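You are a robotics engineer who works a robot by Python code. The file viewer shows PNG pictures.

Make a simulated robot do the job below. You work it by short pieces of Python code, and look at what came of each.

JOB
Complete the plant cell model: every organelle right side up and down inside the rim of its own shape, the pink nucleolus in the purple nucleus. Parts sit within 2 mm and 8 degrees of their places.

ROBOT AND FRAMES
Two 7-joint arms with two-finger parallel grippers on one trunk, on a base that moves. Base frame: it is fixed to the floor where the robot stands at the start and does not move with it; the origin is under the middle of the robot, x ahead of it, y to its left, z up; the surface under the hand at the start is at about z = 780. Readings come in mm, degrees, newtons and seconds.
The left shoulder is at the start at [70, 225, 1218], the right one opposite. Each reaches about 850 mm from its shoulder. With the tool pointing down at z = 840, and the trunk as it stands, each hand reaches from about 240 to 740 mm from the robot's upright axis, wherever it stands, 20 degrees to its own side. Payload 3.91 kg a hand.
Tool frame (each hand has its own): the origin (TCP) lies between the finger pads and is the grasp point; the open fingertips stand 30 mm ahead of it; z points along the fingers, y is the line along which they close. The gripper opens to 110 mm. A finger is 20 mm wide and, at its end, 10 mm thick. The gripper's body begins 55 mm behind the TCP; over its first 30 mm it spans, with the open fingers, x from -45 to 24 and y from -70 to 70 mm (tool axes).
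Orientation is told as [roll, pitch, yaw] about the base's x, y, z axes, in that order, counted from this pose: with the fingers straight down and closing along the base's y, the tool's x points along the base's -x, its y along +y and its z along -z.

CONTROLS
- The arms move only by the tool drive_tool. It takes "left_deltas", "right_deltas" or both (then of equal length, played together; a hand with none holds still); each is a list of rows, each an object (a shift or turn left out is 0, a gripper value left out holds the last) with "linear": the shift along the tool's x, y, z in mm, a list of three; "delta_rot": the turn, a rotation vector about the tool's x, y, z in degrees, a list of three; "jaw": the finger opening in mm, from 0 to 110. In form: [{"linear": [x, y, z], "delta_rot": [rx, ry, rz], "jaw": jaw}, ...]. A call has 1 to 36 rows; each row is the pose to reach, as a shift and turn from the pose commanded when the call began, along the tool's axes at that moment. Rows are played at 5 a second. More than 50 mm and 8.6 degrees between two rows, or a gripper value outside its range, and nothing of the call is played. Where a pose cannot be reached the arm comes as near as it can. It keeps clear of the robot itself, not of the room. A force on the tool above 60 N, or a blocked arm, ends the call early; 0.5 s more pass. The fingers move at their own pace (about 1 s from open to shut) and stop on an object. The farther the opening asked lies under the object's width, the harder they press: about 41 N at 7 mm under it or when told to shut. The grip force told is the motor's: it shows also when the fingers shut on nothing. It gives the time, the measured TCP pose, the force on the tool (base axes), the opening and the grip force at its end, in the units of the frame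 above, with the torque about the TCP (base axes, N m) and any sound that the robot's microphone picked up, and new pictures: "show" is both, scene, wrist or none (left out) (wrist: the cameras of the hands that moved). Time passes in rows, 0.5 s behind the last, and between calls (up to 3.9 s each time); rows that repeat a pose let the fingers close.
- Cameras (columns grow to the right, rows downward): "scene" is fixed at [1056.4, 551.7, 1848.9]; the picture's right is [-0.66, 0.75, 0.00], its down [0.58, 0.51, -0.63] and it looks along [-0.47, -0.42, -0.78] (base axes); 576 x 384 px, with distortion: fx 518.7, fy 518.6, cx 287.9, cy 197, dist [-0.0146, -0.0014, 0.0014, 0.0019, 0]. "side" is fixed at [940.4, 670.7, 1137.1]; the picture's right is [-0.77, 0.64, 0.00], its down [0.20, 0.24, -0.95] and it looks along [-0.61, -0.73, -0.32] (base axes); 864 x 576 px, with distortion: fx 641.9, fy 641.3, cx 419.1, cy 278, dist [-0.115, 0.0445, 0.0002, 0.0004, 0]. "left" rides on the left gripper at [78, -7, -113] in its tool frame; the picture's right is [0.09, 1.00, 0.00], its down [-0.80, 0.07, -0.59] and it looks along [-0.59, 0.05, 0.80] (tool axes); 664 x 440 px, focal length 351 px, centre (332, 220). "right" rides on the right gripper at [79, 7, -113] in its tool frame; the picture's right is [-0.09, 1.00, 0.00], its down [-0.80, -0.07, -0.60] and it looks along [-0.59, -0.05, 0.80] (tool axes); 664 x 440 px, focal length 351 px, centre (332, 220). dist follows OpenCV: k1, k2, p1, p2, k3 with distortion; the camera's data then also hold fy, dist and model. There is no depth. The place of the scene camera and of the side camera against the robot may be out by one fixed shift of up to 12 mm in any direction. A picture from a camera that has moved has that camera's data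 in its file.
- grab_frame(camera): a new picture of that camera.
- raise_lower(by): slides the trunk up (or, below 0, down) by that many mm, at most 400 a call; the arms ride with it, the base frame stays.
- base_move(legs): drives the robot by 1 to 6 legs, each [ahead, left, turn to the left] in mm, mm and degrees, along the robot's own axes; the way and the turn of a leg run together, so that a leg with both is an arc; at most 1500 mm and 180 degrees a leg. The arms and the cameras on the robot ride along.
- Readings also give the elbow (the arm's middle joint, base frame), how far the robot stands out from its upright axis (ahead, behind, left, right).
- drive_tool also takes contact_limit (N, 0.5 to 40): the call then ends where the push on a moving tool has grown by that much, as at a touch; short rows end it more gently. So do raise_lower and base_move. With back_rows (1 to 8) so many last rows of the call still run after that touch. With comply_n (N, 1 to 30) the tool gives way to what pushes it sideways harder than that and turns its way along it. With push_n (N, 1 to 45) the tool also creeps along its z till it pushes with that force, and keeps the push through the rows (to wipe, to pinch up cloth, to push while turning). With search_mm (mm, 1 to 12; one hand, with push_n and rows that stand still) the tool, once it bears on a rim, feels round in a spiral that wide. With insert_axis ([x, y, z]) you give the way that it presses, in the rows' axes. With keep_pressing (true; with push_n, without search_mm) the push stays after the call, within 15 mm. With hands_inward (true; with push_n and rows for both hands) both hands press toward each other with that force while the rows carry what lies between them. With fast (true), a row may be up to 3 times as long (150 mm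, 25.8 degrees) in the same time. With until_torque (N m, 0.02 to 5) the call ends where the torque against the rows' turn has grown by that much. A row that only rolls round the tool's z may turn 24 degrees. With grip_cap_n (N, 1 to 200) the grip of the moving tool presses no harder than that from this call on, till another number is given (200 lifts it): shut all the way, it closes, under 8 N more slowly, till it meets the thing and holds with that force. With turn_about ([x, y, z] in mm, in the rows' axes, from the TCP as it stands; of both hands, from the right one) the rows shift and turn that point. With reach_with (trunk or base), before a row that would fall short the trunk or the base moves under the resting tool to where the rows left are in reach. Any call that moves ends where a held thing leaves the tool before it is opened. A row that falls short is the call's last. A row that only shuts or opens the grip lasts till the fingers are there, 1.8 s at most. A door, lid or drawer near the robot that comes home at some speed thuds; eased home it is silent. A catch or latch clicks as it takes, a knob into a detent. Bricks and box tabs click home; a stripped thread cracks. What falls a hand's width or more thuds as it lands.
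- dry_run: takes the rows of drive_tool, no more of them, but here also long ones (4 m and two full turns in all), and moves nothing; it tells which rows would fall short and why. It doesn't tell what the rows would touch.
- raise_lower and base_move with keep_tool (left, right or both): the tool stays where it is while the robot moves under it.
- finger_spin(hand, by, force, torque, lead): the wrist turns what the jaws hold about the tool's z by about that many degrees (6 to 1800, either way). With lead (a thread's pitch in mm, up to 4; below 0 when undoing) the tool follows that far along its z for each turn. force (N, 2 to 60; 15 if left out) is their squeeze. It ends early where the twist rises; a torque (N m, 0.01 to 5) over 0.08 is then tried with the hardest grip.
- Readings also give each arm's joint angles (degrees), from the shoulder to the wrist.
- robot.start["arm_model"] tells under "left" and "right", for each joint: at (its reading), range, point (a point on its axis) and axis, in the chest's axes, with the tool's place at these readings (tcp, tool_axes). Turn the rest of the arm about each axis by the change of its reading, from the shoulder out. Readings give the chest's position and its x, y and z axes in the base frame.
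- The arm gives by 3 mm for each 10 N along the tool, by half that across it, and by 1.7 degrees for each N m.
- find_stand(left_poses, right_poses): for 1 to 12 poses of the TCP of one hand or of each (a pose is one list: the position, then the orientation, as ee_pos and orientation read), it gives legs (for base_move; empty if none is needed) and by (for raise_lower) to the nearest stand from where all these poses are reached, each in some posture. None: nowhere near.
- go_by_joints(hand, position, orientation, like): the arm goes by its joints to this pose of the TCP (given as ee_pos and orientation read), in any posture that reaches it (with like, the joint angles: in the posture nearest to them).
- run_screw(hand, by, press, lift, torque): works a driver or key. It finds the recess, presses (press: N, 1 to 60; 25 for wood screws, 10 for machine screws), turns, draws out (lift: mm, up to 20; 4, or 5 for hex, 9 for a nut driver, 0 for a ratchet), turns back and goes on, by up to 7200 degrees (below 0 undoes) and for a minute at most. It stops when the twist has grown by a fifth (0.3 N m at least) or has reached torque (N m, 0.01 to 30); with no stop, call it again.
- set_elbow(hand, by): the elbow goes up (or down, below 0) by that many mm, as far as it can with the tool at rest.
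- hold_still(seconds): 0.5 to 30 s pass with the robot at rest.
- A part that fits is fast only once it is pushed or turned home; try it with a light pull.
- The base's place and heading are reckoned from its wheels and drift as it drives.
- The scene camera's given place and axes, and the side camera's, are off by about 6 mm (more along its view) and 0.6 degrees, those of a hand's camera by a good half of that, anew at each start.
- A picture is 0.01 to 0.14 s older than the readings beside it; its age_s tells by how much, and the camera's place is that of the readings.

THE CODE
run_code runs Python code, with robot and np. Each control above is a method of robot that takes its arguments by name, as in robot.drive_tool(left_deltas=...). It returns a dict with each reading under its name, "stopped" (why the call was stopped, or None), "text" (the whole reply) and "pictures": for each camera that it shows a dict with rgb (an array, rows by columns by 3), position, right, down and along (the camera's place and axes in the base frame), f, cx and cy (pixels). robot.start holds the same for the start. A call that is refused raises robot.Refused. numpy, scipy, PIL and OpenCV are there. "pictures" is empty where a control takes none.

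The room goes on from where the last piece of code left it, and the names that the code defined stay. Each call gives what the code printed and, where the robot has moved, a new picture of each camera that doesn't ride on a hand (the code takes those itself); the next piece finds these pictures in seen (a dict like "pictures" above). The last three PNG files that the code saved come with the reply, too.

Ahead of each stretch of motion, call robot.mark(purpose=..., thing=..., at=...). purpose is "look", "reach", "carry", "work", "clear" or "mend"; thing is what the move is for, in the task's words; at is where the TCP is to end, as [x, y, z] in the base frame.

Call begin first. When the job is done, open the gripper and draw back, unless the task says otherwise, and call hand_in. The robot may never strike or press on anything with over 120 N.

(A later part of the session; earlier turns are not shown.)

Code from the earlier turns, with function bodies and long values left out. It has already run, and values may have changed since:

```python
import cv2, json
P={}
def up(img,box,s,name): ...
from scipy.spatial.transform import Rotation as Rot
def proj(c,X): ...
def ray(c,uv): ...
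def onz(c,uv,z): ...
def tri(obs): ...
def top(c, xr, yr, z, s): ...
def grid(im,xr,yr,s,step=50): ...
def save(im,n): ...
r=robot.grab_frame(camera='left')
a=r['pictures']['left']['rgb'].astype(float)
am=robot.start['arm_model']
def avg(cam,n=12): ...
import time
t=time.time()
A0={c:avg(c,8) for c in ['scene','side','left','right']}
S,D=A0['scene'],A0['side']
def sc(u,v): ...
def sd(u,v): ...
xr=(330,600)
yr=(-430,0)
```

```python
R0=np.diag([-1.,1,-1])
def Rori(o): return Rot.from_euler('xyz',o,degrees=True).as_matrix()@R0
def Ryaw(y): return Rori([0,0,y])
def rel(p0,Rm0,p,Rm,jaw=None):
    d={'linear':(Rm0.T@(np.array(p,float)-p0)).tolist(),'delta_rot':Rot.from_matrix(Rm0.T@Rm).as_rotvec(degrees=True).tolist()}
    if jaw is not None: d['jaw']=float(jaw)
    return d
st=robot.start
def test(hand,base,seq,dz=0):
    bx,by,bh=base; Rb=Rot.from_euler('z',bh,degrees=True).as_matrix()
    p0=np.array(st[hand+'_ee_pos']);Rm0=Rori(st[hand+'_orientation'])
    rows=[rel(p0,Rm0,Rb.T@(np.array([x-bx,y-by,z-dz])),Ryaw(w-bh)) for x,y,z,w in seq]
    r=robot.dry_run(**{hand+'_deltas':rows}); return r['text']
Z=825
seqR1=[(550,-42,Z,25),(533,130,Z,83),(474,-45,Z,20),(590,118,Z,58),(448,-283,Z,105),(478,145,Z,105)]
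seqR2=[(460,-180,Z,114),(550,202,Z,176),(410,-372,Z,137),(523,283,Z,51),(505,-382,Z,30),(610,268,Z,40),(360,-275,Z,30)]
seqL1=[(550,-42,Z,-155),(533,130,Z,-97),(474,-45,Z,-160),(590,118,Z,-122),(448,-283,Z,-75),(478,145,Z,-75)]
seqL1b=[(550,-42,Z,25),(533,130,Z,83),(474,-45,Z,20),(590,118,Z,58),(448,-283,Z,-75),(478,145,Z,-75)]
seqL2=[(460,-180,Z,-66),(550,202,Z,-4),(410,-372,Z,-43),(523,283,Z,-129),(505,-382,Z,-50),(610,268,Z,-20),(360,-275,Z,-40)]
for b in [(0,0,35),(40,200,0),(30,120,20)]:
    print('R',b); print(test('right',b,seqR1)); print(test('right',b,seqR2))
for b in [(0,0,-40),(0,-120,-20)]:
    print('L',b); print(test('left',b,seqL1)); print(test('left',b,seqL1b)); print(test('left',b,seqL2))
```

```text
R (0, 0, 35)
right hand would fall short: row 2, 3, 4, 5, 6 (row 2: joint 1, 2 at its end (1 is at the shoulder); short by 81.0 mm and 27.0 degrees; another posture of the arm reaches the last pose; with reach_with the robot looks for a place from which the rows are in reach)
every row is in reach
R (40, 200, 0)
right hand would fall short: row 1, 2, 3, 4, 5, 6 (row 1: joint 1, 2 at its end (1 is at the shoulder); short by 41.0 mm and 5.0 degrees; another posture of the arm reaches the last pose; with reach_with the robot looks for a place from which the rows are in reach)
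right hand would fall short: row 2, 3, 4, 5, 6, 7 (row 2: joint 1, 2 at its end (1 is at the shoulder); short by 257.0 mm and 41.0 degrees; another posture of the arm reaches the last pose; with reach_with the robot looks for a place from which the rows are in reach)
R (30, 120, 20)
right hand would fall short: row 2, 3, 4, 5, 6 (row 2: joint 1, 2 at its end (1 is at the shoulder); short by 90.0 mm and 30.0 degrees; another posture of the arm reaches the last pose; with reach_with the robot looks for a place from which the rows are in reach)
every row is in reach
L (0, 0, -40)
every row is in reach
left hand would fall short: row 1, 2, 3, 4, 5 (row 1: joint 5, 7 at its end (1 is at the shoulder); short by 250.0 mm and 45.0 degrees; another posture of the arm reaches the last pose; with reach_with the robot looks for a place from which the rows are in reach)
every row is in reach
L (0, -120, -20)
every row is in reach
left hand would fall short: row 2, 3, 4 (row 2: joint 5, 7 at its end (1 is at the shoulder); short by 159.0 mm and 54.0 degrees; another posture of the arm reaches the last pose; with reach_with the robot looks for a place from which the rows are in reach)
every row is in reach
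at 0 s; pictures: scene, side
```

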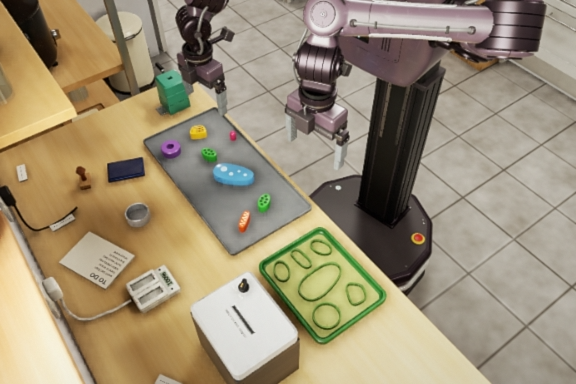

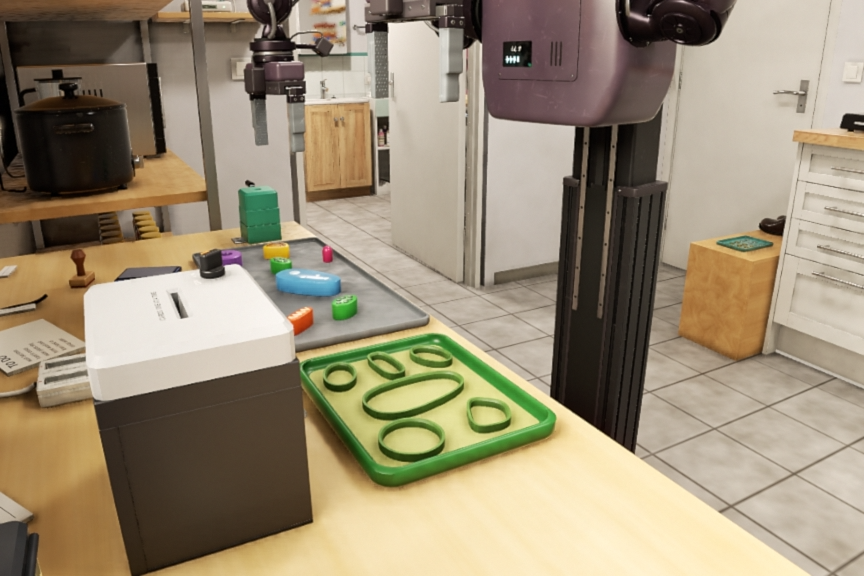

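```python
b=(-10,-80,-30)
t1=test('left',b,seqL1); t2=test('left',b,seqL2); print(t1,t2)
if t1.startswith('every') and t2.startswith('every'):
    robot.mark(purpose='reach',thing='purple nucleus',at=[458,-225,1120])
    r=robot.base_move(legs=[[11,-80,-30]]); print(r['text']); last=r
    V={}
    V['t0']=avg('left',8)
    print({k:v for k,v in V['t0'].items() if k not in('rgb','fl')})
    up(V['t0']['rgb'],(0,0,664,300),2.2,'a.png')
    xr=(300,650);yr=(-450,50)
    save(grid(top(V['t0'],xr,yr,804,3),xr,yr,3),'b.png')
```

```text
every row is in reach every row is in reach
time_s: 2.3
left_ee_pos: [456.8, -217.6, 1120.2]
left_orientation: [0.1, 0.2, -29.4]
left_force: [0.4, -0.3, 0.6]
left_wrist_torque: [0.0, -0.02, -0.03]
left_width: 109.8
left_gripper_force: 0.0
left_joint angles: [129.5, 26.5, -111.0, 97.9, -83.8, 34.1, 156.7]
left_elbow: [409.5, 74.8, 1389.5]
right_ee_pos: [258.6, -522.0, 1031.5]
right_orientation: [0.1, 0.1, -29.5]
right_force: [0.2, 0.9, 0.3]
right_wrist_torque: [0.01, -0.02, -0.06]
right_width: 110.2
right_gripper_force: 0.1
right_joint angles: [-36.0, 139.2, 34.6, 113.8, -61.5, 29.1, 151.0]
right_elbow: [-19.4, -546.0, 1399.5]
trunk travel left (down, up): [-713.0, 227.0]
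robot x, y, heading: [-10.5, -80.6, -29.5]
stands out: [525.0, 265.0, 413.0, 494.0]
chest position: [-6.3, -82.8, 1218.3]
chest axes: [[0.87, -0.493, -0.004], [0.493, 0.87, 0.0013], [0.0028, -0.0031, 1.0]]
{'position': array([ 386.3, -185.4, 1234.5]), 'right': array([4.156e-01, 9.096e-01, 9.000e-04]), 'down': array([ 0.7325, -0.3352,  0.5925]), 'along': array([ 0.5392, -0.2457, -0.8056]), 'f': 351.0, 'cx': 332.0, 'cy': 220.0, 'age_s': 0.088}
at 2 s; pictures: scene, side, a.png, b.png
```

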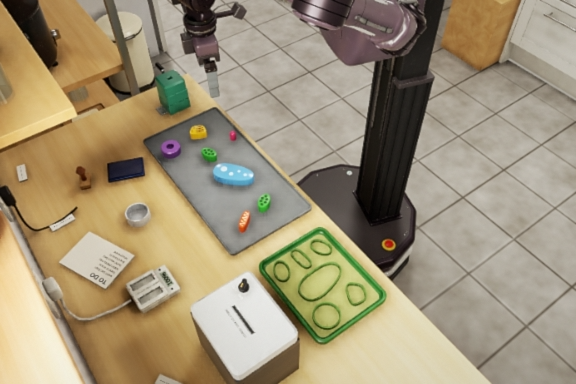

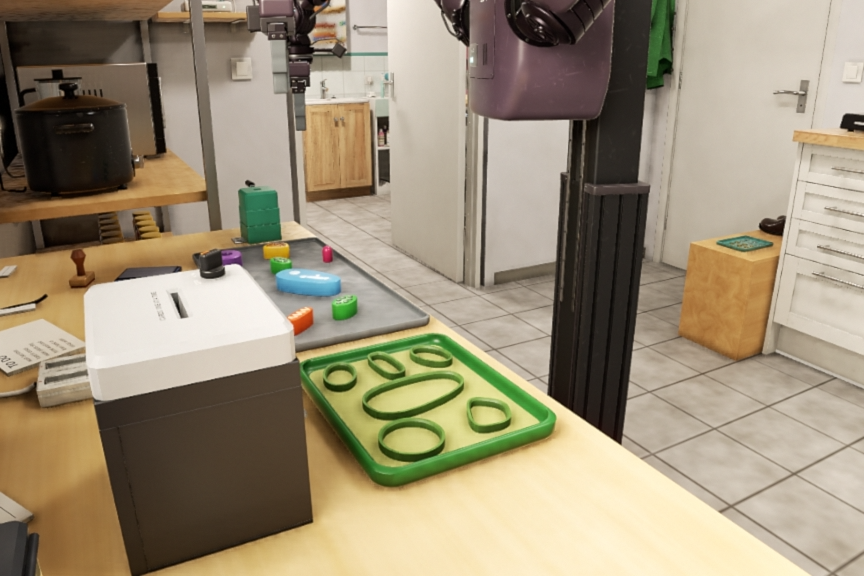

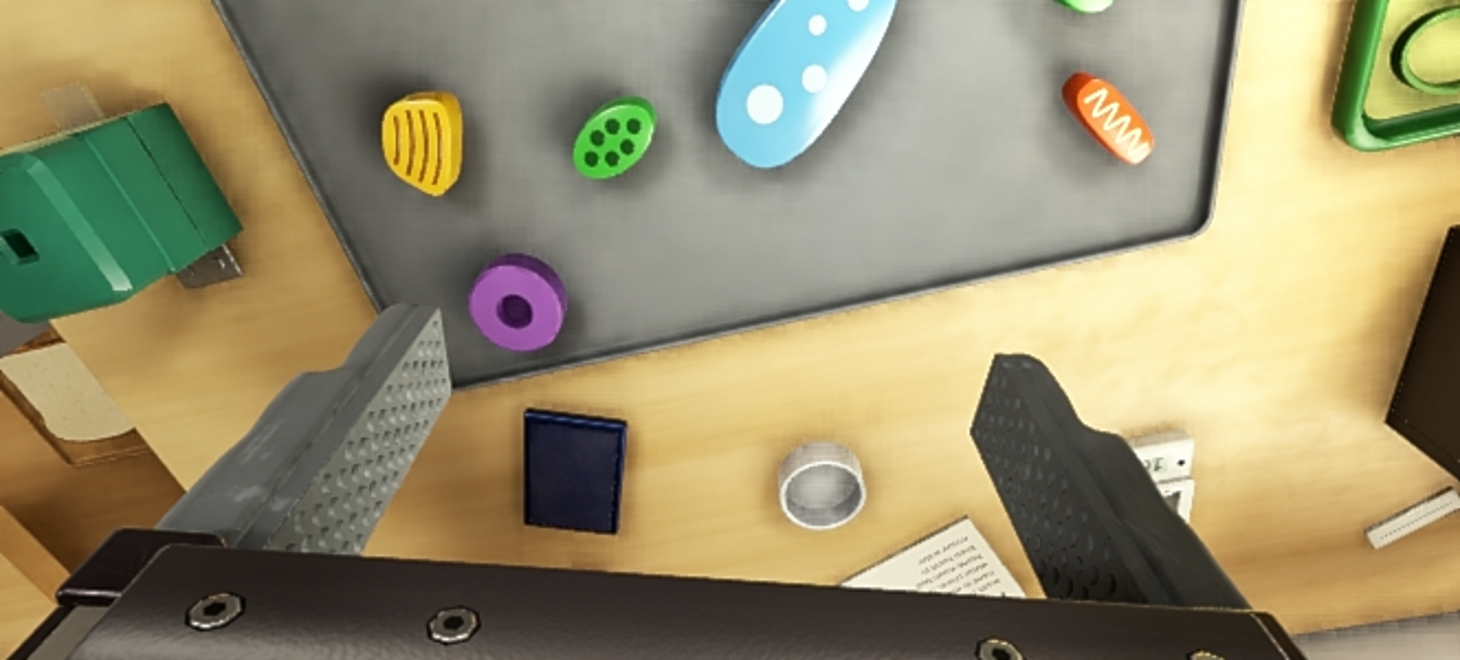

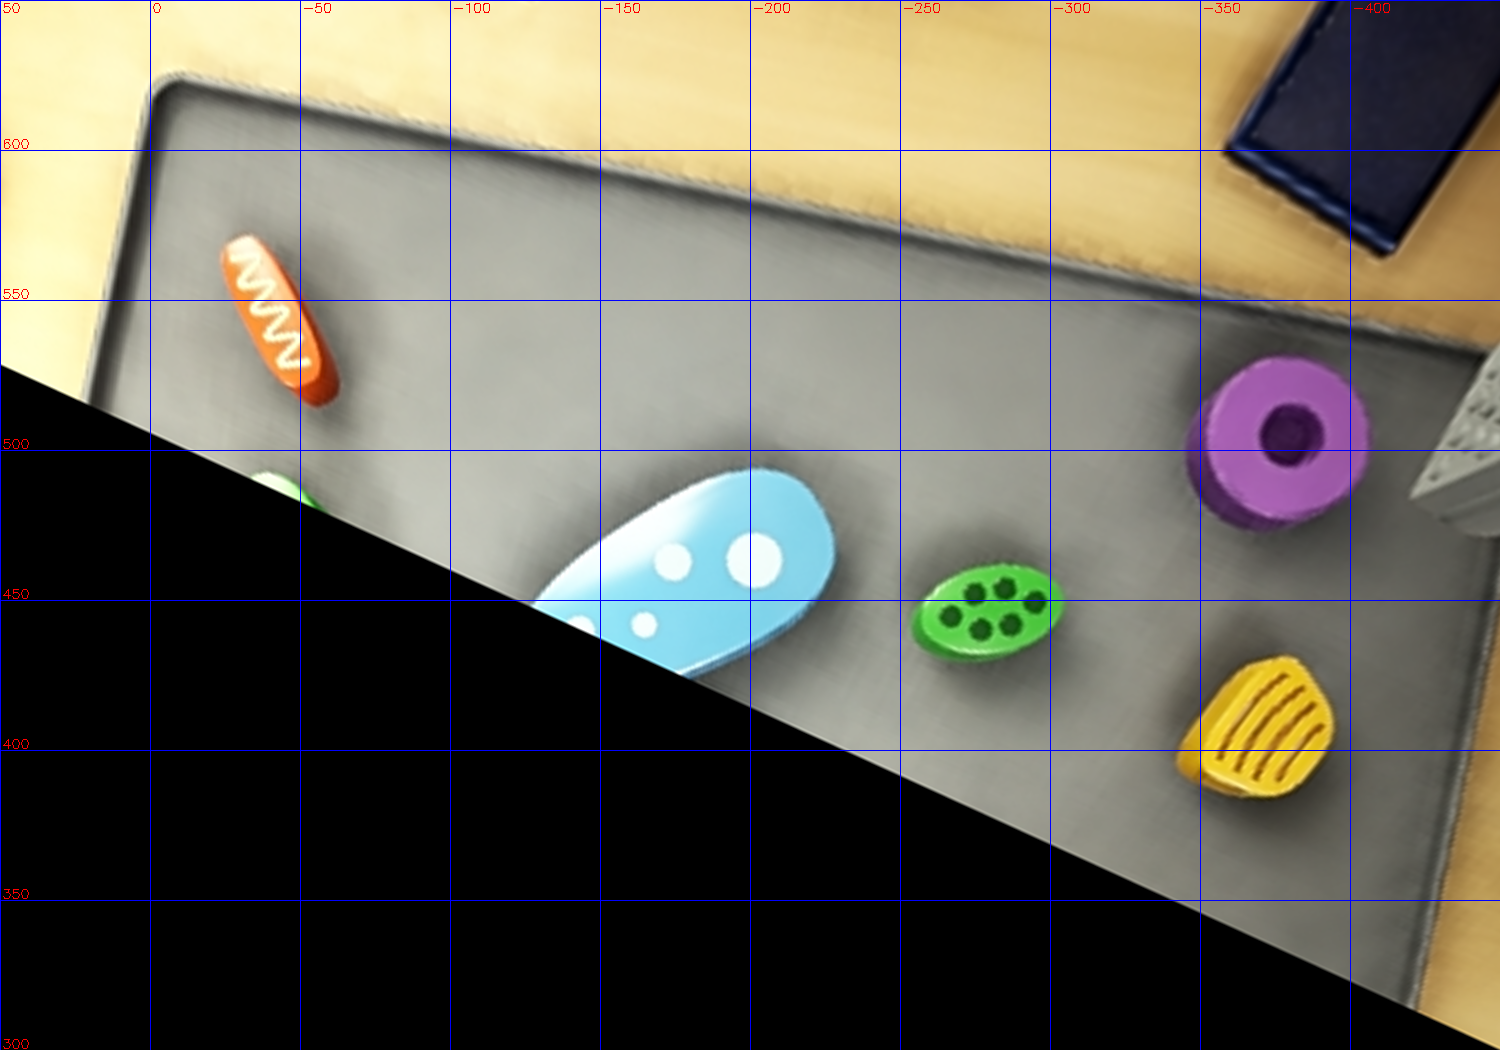

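```python
from scipy.ndimage import gaussian_filter1d, map_coordinates, gaussian_filter
cmd={'p':np.array(last['left_ee_pos'],float),'R':Rori(last['left_orientation']),'yaw':last['left_orientation'][2],'jaw':110.}
LOG=[]
def brief(r):
    return {k:r.get(k) for k in ['time_s','stopped','left_ee_pos','left_orientation','left_force','left_wrist_torque','left_width','left_gripper_force','left_joint angles','chest position']}
def plan(wps,yaw=None,jaw=None,step=42,rstep=7.5,blend=25,yawspan=(0,1),jawspan=(0,0.8),nmin=2):
    pts=[cmd['p']]+[np.array(w,float) for w in wps]
    # round the corners with quadratic curves
    path=[pts[0]]
    for i in range(1,len(pts)-1):
        a,b,c=pts[i-1],pts[i],pts[i+1]
        la,lc=np.linalg.norm(a-b),np.linalg.norm(c-b)
        bl=blend[i-1] if hasattr(blend,'__len__') else (blend,blend)
        pa=b+(a-b)/la*min(bl[0],la*(0.8 if i==1 else 0.5)); pc=b+(c-b)/lc*min(bl[1],lc*(0.95 if i==len(pts)-2 else 0.5))
        for t in np.linspace(0,1,20): path.append((1-t)**2*pa+2*t*(1-t)*b+t*t*pc)
    path.append(pts[-1]); path=np.array(path)
    s=np.r_[0,np.cumsum(np.linalg.norm(np.diff(path,axis=0),axis=1))]; L=max(s[-1],1e-6)
    y0=cmd['yaw']; y1=y0 if yaw is None else yaw
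    j0=cmd['jaw']
    def ease(t,a):
        t=np.clip(t,0,1); v=1/(1-a)
        return np.where(t<a,v*t*t/(2*a),np.where(t>1-a,1-v*(1-t)**2/(2*a),v*(t-a/2)))
    for n in range(nmin,37):
        t=np.arange(n+1)/n; u=ease(t,min(0.5,3.0/n))
        Pn=np.stack([np.interp(u*L,s,path[:,k]) for k in range(3)],1)
        Y=y0+(y1-y0)*ease((u-yawspan[0])/(yawspan[1]-yawspan[0]),0.1)
        if np.linalg.norm(np.diff(Pn,axis=0),axis=1).max()<=step and np.abs(np.diff(Y)).max()<=rstep: break
    else: raise Exception('too long')
    out=[]
    for i in range(1,n+1):
        out.append((Pn[i],Y[i],jaw if (jaw is not None and u[i]>=jawspan[0]) else None))
    return out
def play(pl,dry=False,**kw):
    global last
    rows=[rel(cmd['p'],cmd['R'],p,Ryaw(y),j) for p,y,j in pl]
    if dry:
        t=robot.dry_run(left_deltas=rows)['text']
        if not t.startswith('every'): raise Exception(t)
    r=robot.drive_tool(left_deltas=rows,**kw); last=r
    p,y,j=pl[-1]
    if r['stopped'] is None:
        cmd.update(p=np.array(p,float),R=Ryaw(y),yaw=y)
    else:
        cmd.update(p=np.array(r['left_ee_pos'],float),R=Rori(r['left_orientation']),yaw=r['left_orientation'][2]); print(r['text'])
    if j is not None: cmd['jaw']=j
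    LOG.append((dict(cmd),brief(r)))
    print('rows',len(rows),'cmd',np.round(cmd['p'],1),round(float(cmd['yaw']),1),brief(r))
    extra=[l for l in r['text'].split('\n') if not l.startswith(('time_s','left_','right_','trunk','robot x','stands','chest'))]
    if extra: print(extra)
    return r
def shot(name,n=8):
    v=avg('left',n); v['cmd']=dict(cmd); v['meas']=brief(last); V[name]=v
    print(name,'cam',v['position'],'in tool(cmd)',np.round(cmd['R'].T@(v['position']-cmd['p']),2),'along',np.round(cmd['R'].T@v['along'],4),'right',np.round(cmd['R'].T@v['right'],4))
    return v
V['t0']['cmd']=dict(cmd); V['t0']['meas']=brief(last)
robot.mark(purpose='reach',thing='purple nucleus',at=[503,-378,826])
play(plan([(503,-378,960),(503,-378,880)],yaw=-45,jaw=76,blend=70),dry=True)
v=shot('n1')
up(v['rgb'],(0,0,664,300),2.2,'a.png')
xr=(430,560);yr=(-450,-300)
save(grid(top(v,xr,yr,804,7),xr,yr,7,20),'b.png')
```

```text
rows 11 cmd [ 503. -378.  880.] -45.0 {'time_s': 5.6, 'stopped': None, 'left_ee_pos': [505.8, -376.1, 880.8], 'left_orientation': [0.1, -0.2, -44.9], 'left_force': [0.5, 0.1, -0.3], 'left_wrist_torque': [0.03, 0.04, 0.02], 'left_width': 75.9, 'left_gripper_force': 0.0, 'left_joint angles': [95.4, -7.9, -125.3, 47.6, -65.0, 27.3, 134.7], 'chest position': [-5.7, -82.6, 1219.7]}
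["left joints allow a turn about the tool's z of: [320.0, -60.0]"]
n1 cam [ 442.6 -324.   993.3] in tool(cmd) [  80.89   -4.53 -113.3 ] along [-0.595   0.0535  0.8019] right [ 8.93e-02  9.96e-01 -2.00e-04]
at 6 s; pictures: scene, side, a.png, b.png
```

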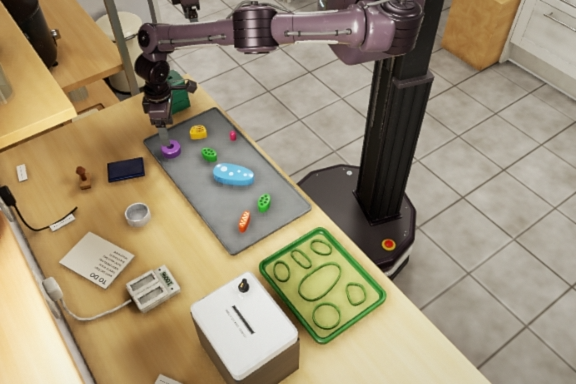

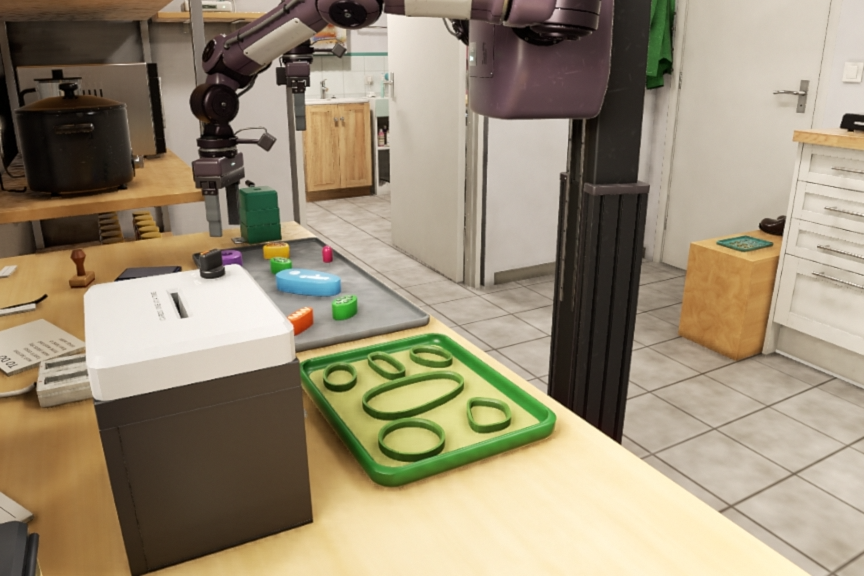

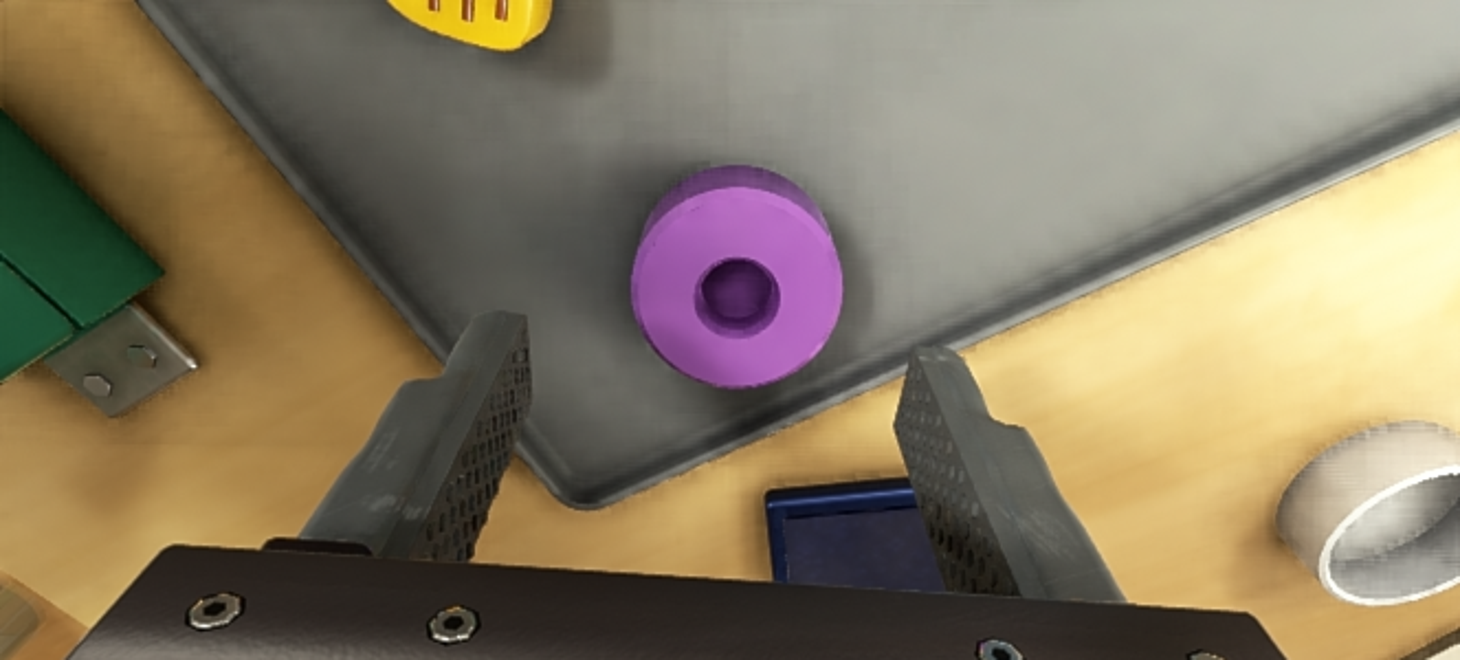

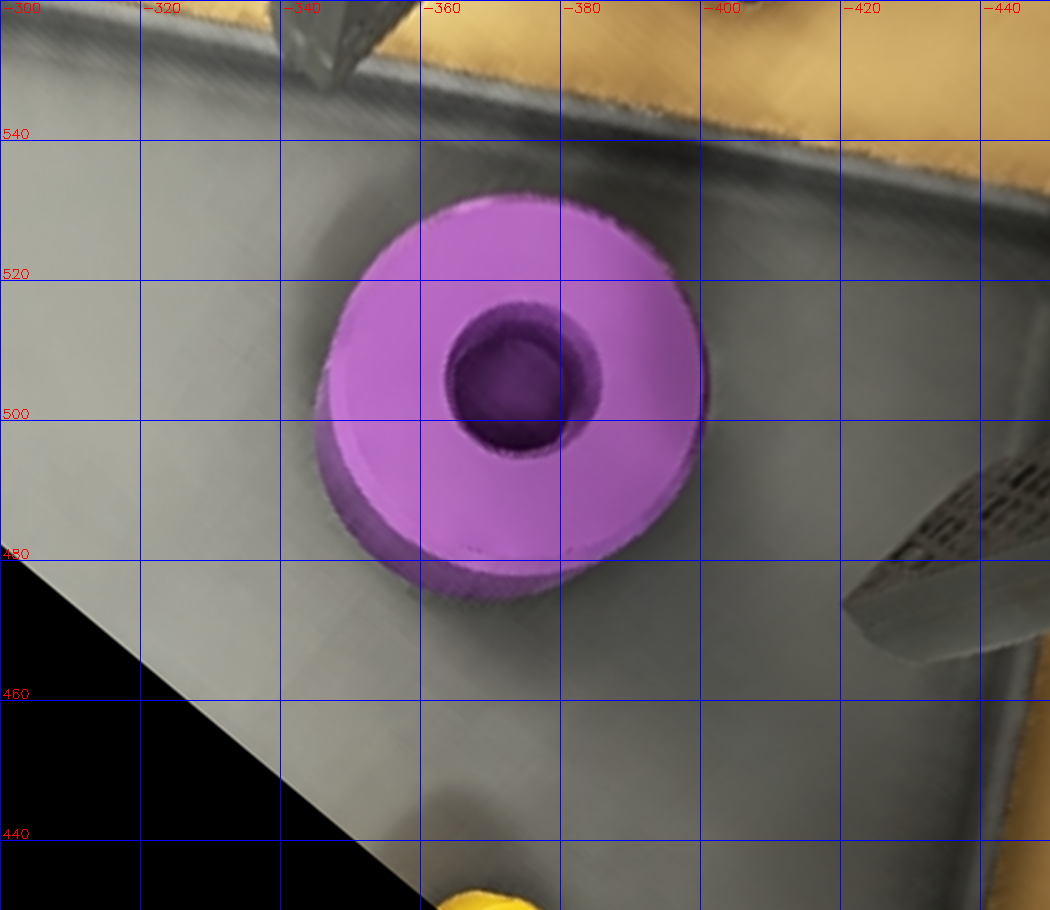

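```python
for i in range(3):
    p=robot.grab_frame(camera='left')['pictures']['left']; print(p['position'],p['along'],p['right'],p['age_s'])
r=robot.dry_run(left_deltas=[{'linear':[0,0,1]}]); print(r)
v=shot('n1b')
# nominal camera in the tool from the start
for h in ['left','right']:
    Rs=Rori(st[h+'_orientation']); c=A0[h]
    print(Rs.T@(c['position']-np.array(st[h+'_ee_pos'])),Rs.T@c['right'],Rs.T@c['down'],Rs.T@c['along'])
def crop(v,box,s):
    x0,y0,x1,y1=box
    return cv2.resize(v['rgb'][y0:y1,x0:x1],None,fx=s,fy=s,interpolation=cv2.INTER_CUBIC)
save(np.hstack([crop(V['t0'],(160,125,220,195),11),crop(V['t0'],(425,145,485,215),11)]),'a.png')
save(np.hstack([crop(v,(195,130,255,200),11),crop(v,(390,145,450,215),11)]),'b.png')
save(np.hstack([crop(A0['left'],(160,125,220,195),11),crop(A0['left'],(425,145,485,215),11)]),'c.png')
```

```text
[ 442.6 -324.   993.3] [ 0.4586 -0.3829 -0.8019] [6.411e-01 7.674e-01 2.000e-04] 0.07
[ 442.6 -324.   993.3] [ 0.4586 -0.3829 -0.8019] [6.411e-01 7.674e-01 2.000e-04] 0.07
[ 442.6 -324.   993.3] [ 0.4586 -0.3829 -0.8019] [6.411e-01 7.674e-01 2.000e-04] 0.07
{'stopped': None, 'text': 'every row is in reach', 'every row is in reach': '', 'pictures': {}}
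n1b cam [ 442.6 -324.   993.3] in tool(cmd) [  80.89   -4.53 -113.3 ] along [-0.595   0.0535  0.8019] right [ 8.93e-02  9.96e-01 -2.00e-04]
[  78.59762629   -6.4        -113.16299369] [ 8.83014363e-02  9.96100000e-01 -7.45886135e-04] [-0.80076293  0.0705     -0.5948985 ] [-0.59260374  0.0532      0.80376694]
[  78.68040238    8.23699594 -111.46284663] [-0.08973581  0.99594489 -0.00155662] [-0.80043674 -0.07299895 -0.59489793] [-0.59261365 -0.05213193  0.80376692]
at 6 s; pictures: scene, side, a.png, b.png, c.png
```

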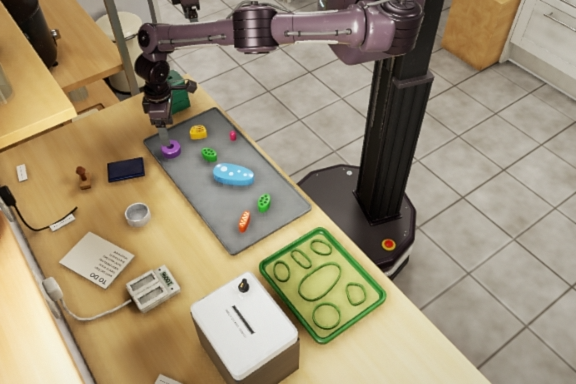

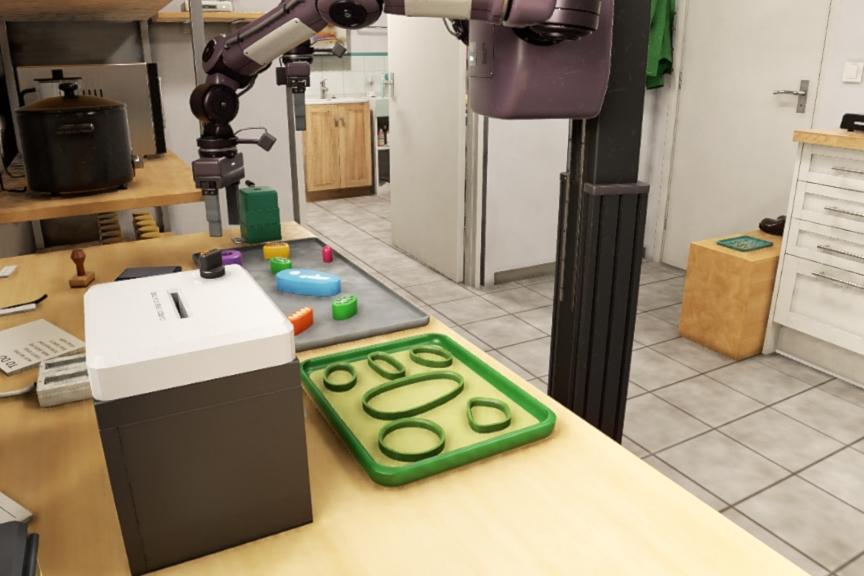

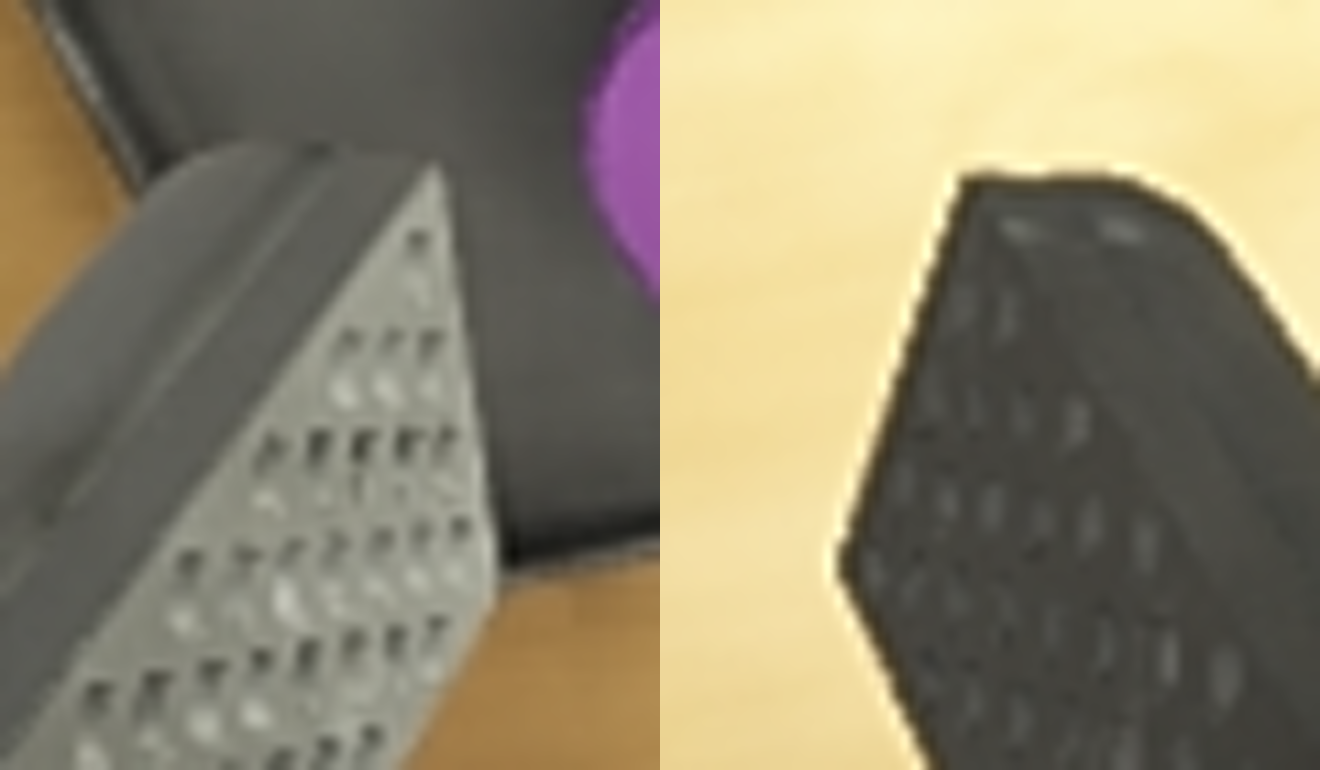

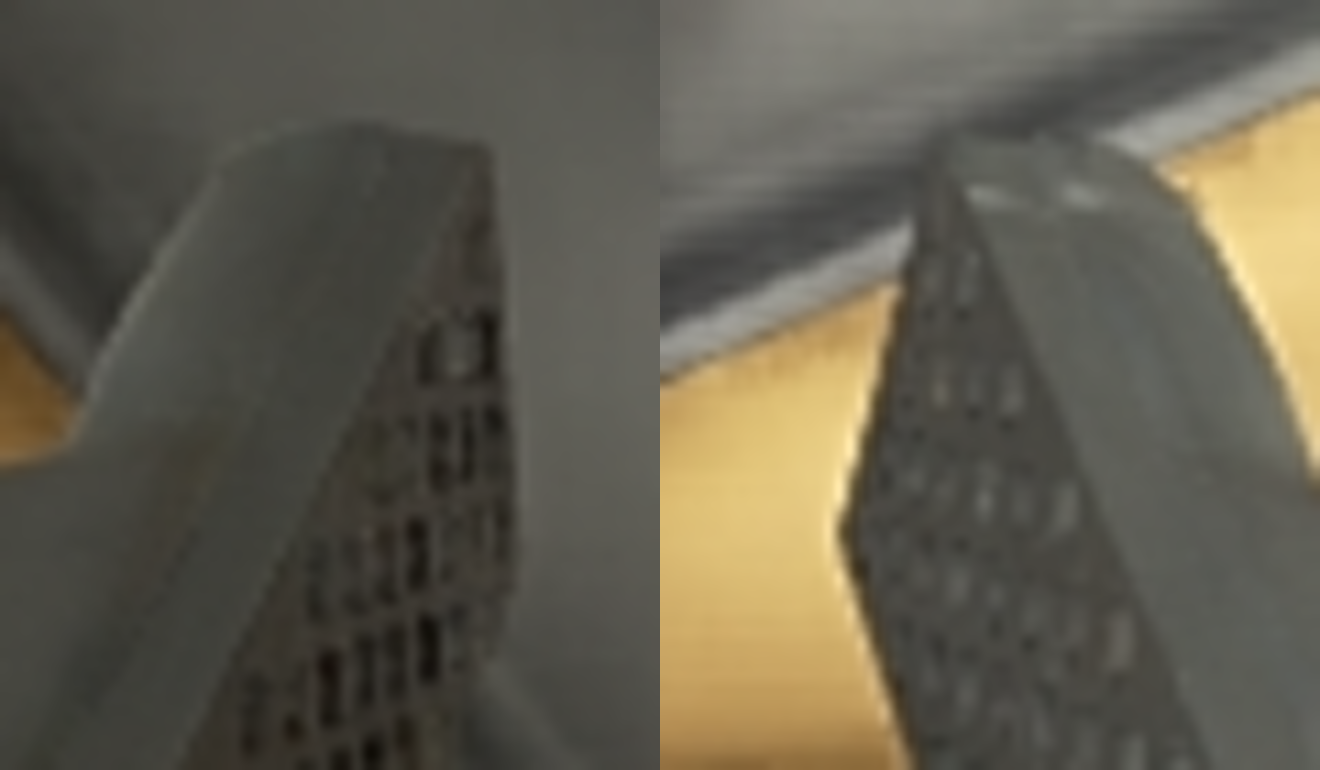

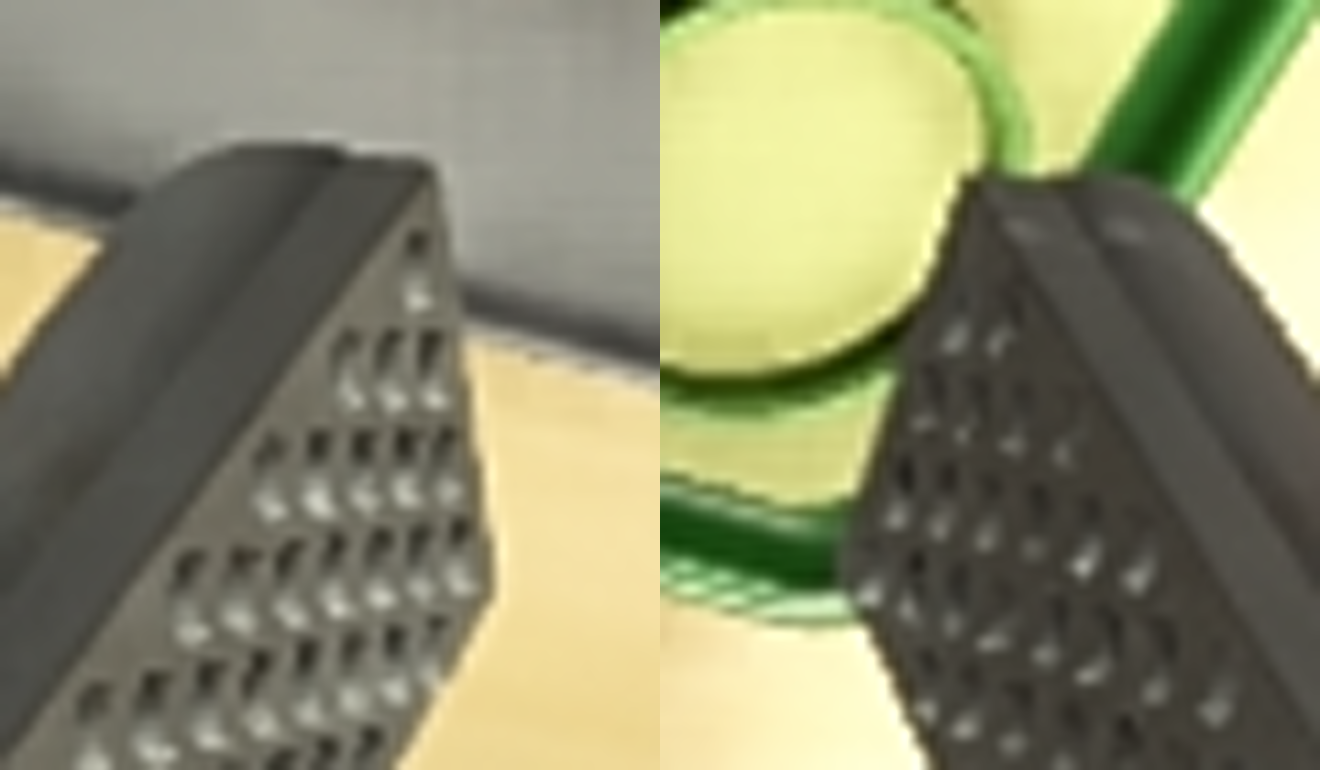

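```python
from scipy.optimize import least_squares
ct0=np.array([78.3,-7.0,-112.8])
al=np.array([-0.5935,0.0527,0.8031]); al/=np.linalg.norm(al); ri=np.array([0.0885,0.9961,0]); ri-=al*(ri@al); ri/=np.linalg.norm(ri)
Rc0=np.stack([ri,np.cross(al,ri),al],1)
def camtool(e):
    Rc=Rot.from_rotvec(e[3:6],degrees=True).as_matrix()@Rc0
    return {'position':ct0+e[:3],'right':Rc[:,0],'down':Rc[:,1],'along':Rc[:,2],'f':351.,'cx':331.5,'cy':219.5}
FX=np.array([[10,-54.9,30],[-10,-54.9,30],[10,54.9,30],[-10,54.9,30],[10,-37.95,30],[-10,-37.95,30],[10,37.95,30],[-10,37.95,30]])
FU=np.array([[199.4,139.1],[204.8,178.2],[452,160.3],[440.5,195.9],[239.3,142.7],[242,181.4],[414.5,156.8],[405.7,192.7]])
print(np.round(proj(camtool(np.zeros(6)),FX)-FU,1))
def f(e):
    X=FX.copy(); X[:,0]*=e[6]
    return np.r_[(proj(camtool(e),X)-FU).ravel()/0.4,e[:3]/2.5,e[3:6]/0.25,(e[6]-1)/0.05]
o=least_squares(f,np.r_[np.zeros(6),1]); print(np.round(o.x,2),np.round(o.fun[:16]*0.4,1)); E=o.x[:6].copy()
print(np.sqrt(np.diag(np.linalg.inv(o.jac.T@o.jac))))
def toolpose(v):
    Rw=np.stack([v['right'],v['down'],v['along']],1); Rt=Rot.from_matrix(Rw@Rc0.T).as_matrix()
    return v['position']-Rt@ct0,Rt
def mk(v,p=None,Rt=None,e=None):
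    if p is None: p,Rt=toolpose(v)
    c=camtool(E if e is None else e)
    c={**c,'position':p+Rt@c['position'],**{k:Rt@c[k] for k in('right','down','along')}}
    if v is not None: c['rgb']=v['rgb']; c['fl']=v['fl']
    return c
for k in ['t0','n1']:
    p,Rt=toolpose(V[k]); print(k,p,Rot.from_matrix(Rt@R0).as_euler('xyz',degrees=True))
def px(u,v,s=2.2): return ((u+.5)/s-.5,(v+.5)/s-.5)
c0,c1=mk(V['t0']),mk(V['n1'])
print('hole',tri([(c0,px(514,312)),(c1,px(737.5,296))]))
# vacuole dots, two high views
cL=mk(A0['left'])
print('vac dot',tri([(c0,px(765,104.5)),(cL,px(57,17,2))]),tri([(c0,px(814,78.5)),(cL,px(110,21,2))]))
print('tray corner',tri([(c0,px(1207,229)),(cL,px(483,323,2))]))
print('ink pad',tri([(c0,px(525,410)),(c1,px(766,492))]))
print('golgi tip',tri([(c0,px(438,194)),(c1,px(505,51))]))
```

```text
[[8.5 2.6]
 [8.3 3.2]
 [2.7 1.5]
 [2.  2.9]
 [7.9 2.2]
 [7.5 2.8]
 [3.3 2. ]
 [2.4 3.5]]
[-2.7   2.31  2.93 -0.11 -0.01 -0.    0.94] [-0.2  0.3 -0.  -0.1  0.2 -0.4  0.  -0.   0.2 -0.   0.3 -0.4 -0.1  0.1
 -0.4  0.5]
[0.5899572  0.66073982 0.36370095 0.19723243 0.23570074 0.11837449
 0.00728564]
t0 [ 457.43562142 -217.74758828 1121.37578996] [ 2.79111191e-02  2.40472388e-01 -2.96325034e+01]
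n1 [ 503.14383668 -374.48741568  880.65367428] [ 2.33058414e-02 -1.10207688e-01 -4.49525068e+01]
hole (array([ 502.13442393, -367.98076976,  825.45529769]), [0.7992651961022038, 0.7992651961020818])
vac dot (array([ 466.45256903, -199.35712947,  809.2356757 ]), [0.25391291747187367, 0.2539129174718504]) (array([ 465.84350032, -172.97374976,  809.09218782]), [0.1786585145450037, 0.17865851454503576])
tray corner (array([633.41237187,   3.72511777, 791.7816253 ]), [0.7898434634145888, 0.7898434634146291])
ink pad (array([ 573.88060865, -415.88972018,  787.93502636]), [2.0437921602922153, 2.043792160292408])
golgi tip (array([ 434.62280429, -375.44333173,  806.95730735]), [0.05358276358838505, 0.05358276358836496])
at 6 s; pictures: none, as the robot has not moved
```

```python
from scipy.spatial import ConvexHull
TH=np.linspace(0,2*np.pi,180,endpoint=False)
def circle(r): return np.stack([r*np.cos(TH),r*np.sin(TH)],1)
def normals(C):
    t=np.roll(C,-1,0)-np.roll(C,1,0); n=np.stack([t[:,1],-t[:,0]],1); n/=np.linalg.norm(n,axis=1)[:,None]+1e-12
    return n*np.sign(np.sum(n*(C-C.mean(0))))
def offs(C,d): return C+d*normals(C)
def put(C,x,y,a,z):
    c,s=np.cos(np.radians(a)),np.sin(np.radians(a))
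    return np.stack([x+c*C[:,0]-s*C[:,1],y+s*C[:,0]+c*C[:,1],np.full(len(C),z)],1)
def hulleq(uv): return ConvexHull(uv).equations
def sdist(eq,q): return (q@eq[:,:2].T+eq[:,2]).max(1)
def part3d(C,x,y,a,zt,H,ch=1.5,cb=0.8):
    return np.vstack([put(offs(C,-ch),x,y,a,zt),put(C,x,y,a,zt-ch),put(C,x,y,a,zt-H+cb),put(offs(C,-cb),x,y,a,zt-H)])
def resamp(uv,d=1.5):
    h=uv[ConvexHull(uv).vertices]; h=np.vstack([h,h[:1]]); s=np.r_[0,np.cumsum(np.linalg.norm(np.diff(h,axis=0),axis=1))]
    t=np.linspace(0,s[-1],int(s[-1]/d),endpoint=False); return np.stack([np.interp(t,s,h[:,0]),np.interp(t,s,h[:,1])],1)
def edges(F,Q,N,w=4,thr=0,sign=-1):
    # strongest step of feature image F along the normals; sign -1: F falls outward
    ts=np.arange(-w,w+.01,0.25); pts=Q[:,None]+ts[None,:,None]*N[:,None]
    pr=map_coordinates(F,[pts[...,1],pts[...,0]],order=1,mode='nearest')
    g=sign*gaussian_filter1d(pr,2.5,axis=1,order=1,mode='nearest')*4
    k=g.argmax(1); ok=(k>0)&(k<len(ts)-1); k=np.clip(k,1,len(ts)-2); i=np.arange(len(Q))
    a,b,c=g[i,k-1],g[i,k],g[i,k+1]; d=0.5*(a-c)/(a-2*b+c-1e-9)
    q=Q+(ts[k]+0.25*np.clip(d,-1,1))[:,None]*N
    ok&=(b>thr)&(q[:,1]>2)&(q[:,0]>2)&(q[:,0]<F.shape[1]-3)&(Q[:,1]>1)
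    return q,ok,b
def feat(v,name):
    r,g,b=[v['fl'][...,i] for i in range(3)]
    return {'nuc':(r+b)/2-g,'pink':r-g,'vac':b-r,'gol':(r+g)/2-b,'mit':r-g,'chl':g-r,'lum':0.3*r+0.59*g+0.11*b,'r':r}[name]
def show(v,box,s,curves=(),pts=(),name=None):
    x0,y0,x1,y1=[int(b) for b in box]; x0=max(x0,0); y0=max(y0,0); im=crop(v,(x0,y0,x1,y1),s).copy()
    T=lambda q:np.round(((np.array(q)-[x0,y0]+.5)*s-.5)*16).astype(np.int32)
    for C,col in curves: cv2.polylines(im,[T(C)],True,col,1,cv2.LINE_AA,4)
    for Q,col in pts:
        for q in T(Q): cv2.circle(im,(int(q[0]),int(q[1])),24,col,-1,cv2.LINE_AA,4)
    if name: save(im,name)
    return im
v=V['n1b']; c=mk(v,cmd['p'],toolpose(v)[1])
x=np.r_[onz(c,px(737.5,296),807)[0,:2],26.5,24]
for it in range(3):
    Q=resamp(proj(c,part3d(circle(x[2]),x[0],x[1],0,807,x[3]))); q,ok,g=edges(feat(v,'nuc'),Q,normals(Q),4,3)
    o=least_squares(lambda x:sdist(hulleq(proj(c,part3d(circle(x[2]),x[0],x[1],0,807,x[3]))),q[ok]),x,loss='soft_l1',f_scale=0.3); x=o.x
print(x,o.fun.std(),onz(c,px(737.5,296),807))
show(v,(270,60,400,190),7,[(Q,(255,255,0)),(proj(c,put(circle(11),x[0],x[1],0,807)),(0,255,255)),(proj(c,put(circle(x[2]),x[0],x[1],0,805.5)),(0,255,0))],[(q[ok],(255,0,0))],'a.png')
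```

```text
[ 507.34186368 -376.21208474   26.51830742   20.94657909] 0.31395794676851585 [[ 507.13587007 -375.89098123  807.        ]]
at 6 s; pictures: a.png
```

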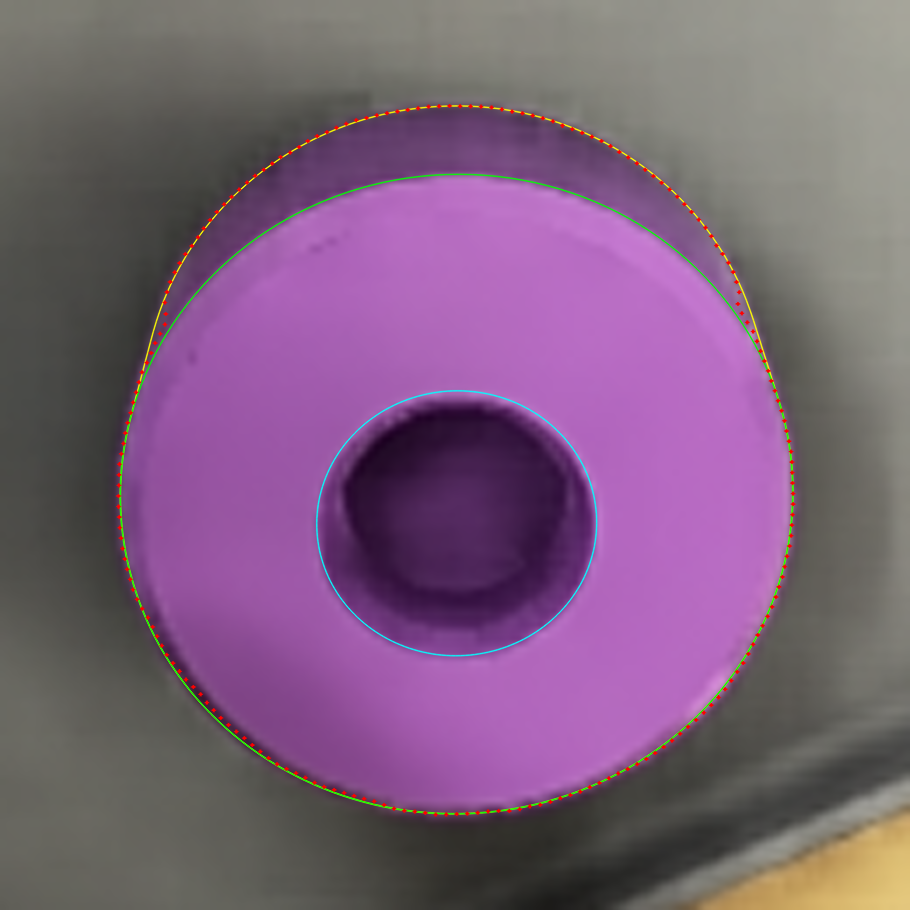

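```python
play(plan([(507.3,-376.2,850),(507.3,-376.2,825)],jaw=66,step=20,blend=12))
v=shot('n2')
def fitpart(v,c,name,C,x,zt,H,free=(0,1,2),mask=None,w=5,thr=3,scale=1.0,ch=1.5,cb=0.8,iters=4):
    X=np.r_[x[0],x[1],x[2],zt,H,scale].astype(float); free=list(free)
    def model(X): return proj(c,part3d(C*X[5],X[0],X[1],X[2],X[3],X[4],ch,cb))
    for it in range(iters):
        Q=resamp(model(X)); q,ok,g=edges(feat(v,name),Q,normals(Q),w if it<iters-2 else 2.5,thr)
        if mask is not None: ok&=~mask[np.clip(np.round(q[:,1]).astype(int),0,439),np.clip(np.round(q[:,0]).astype(int),0,663)]
        def f(y):
            Y=X.copy(); Y[free]=y; return sdist(hulleq(model(Y)),q[ok])
        o=least_squares(f,X[free],loss='cauchy',f_scale=0.5,x_scale=np.array([1,1,2,2,2,.02])[free]); X[free]=o.x
    return X,q[ok],resamp(model(X)),float(np.median(np.abs(o.fun)))
for k in ['n1b','n2']:
    vv=V[k]
    for zt in (803,807,811):
        c=mk(vv,vv['cmd']['p'],toolpose(vv)[1])
        X,q,Q,e=fitpart(vv,c,'nuc',circle(26.5),(507.3,-376.2,0),zt,22,free=(0,1,4,5))
        print(k,np.round(X,3),'R',X[5]*26.5,e)
print(toolpose(v)[0])
show(v,(180,60,480,270),4,[(Q,(255,255,0))],[(q,(255,0,0))],'a.png')
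```

```text
rows 5 cmd [ 507.3 -376.2  825. ] -45.0 {'time_s': 6.8, 'stopped': None, 'left_ee_pos': [507.8, -374.1, 837.9], 'left_orientation': [0.9, -0.5, -45.3], 'left_force': [-2.9, -0.8, 22.5], 'left_wrist_torque': [0.67, -0.42, 0.05], 'left_width': 65.8, 'left_gripper_force': 0.0, 'left_joint angles': [88.8, -11.3, -129.0, 39.2, -62.3, 27.2, 132.3], 'chest position': [-10.5, -81.8, 1220.8]}
["left joints allow a turn about the tool's z of: [320.0, -70.0]"]
n2 cam [ 444.7 -323.9  950.2] in tool(cmd) [  81.25   -7.28 -125.2 ] along [-0.599   0.061   0.7984] right [ 0.0828  0.9965 -0.0139]
n1b [ 508.665 -377.263    0.     803.      21.274    1.023] R 27.104675292542247 0.17121838495933162
n1b [ 507.334 -376.211    0.     807.      20.871    1.001] R 26.528651925215165 0.17121801898588274
n1b [ 506.002 -375.16     0.     811.      20.467    0.979] R 25.952626591120538 0.17121840379491005
n2 [ 515.274 -347.384    0.     803.      24.032    0.909] R 24.080914810024083 0.18171947534803223
n2 [ 508.348 -383.488    0.     807.      56.11     1.139] R 30.179055379543776 1.0970054624586396
n2 [ 504.361 -377.441    0.     811.       2.3      1.233] R 32.685762174032966 0.6551623490257725
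[ 506.39902745 -374.01670465  838.0158838 ]
at 7 s; pictures: scene, side, a.png
```

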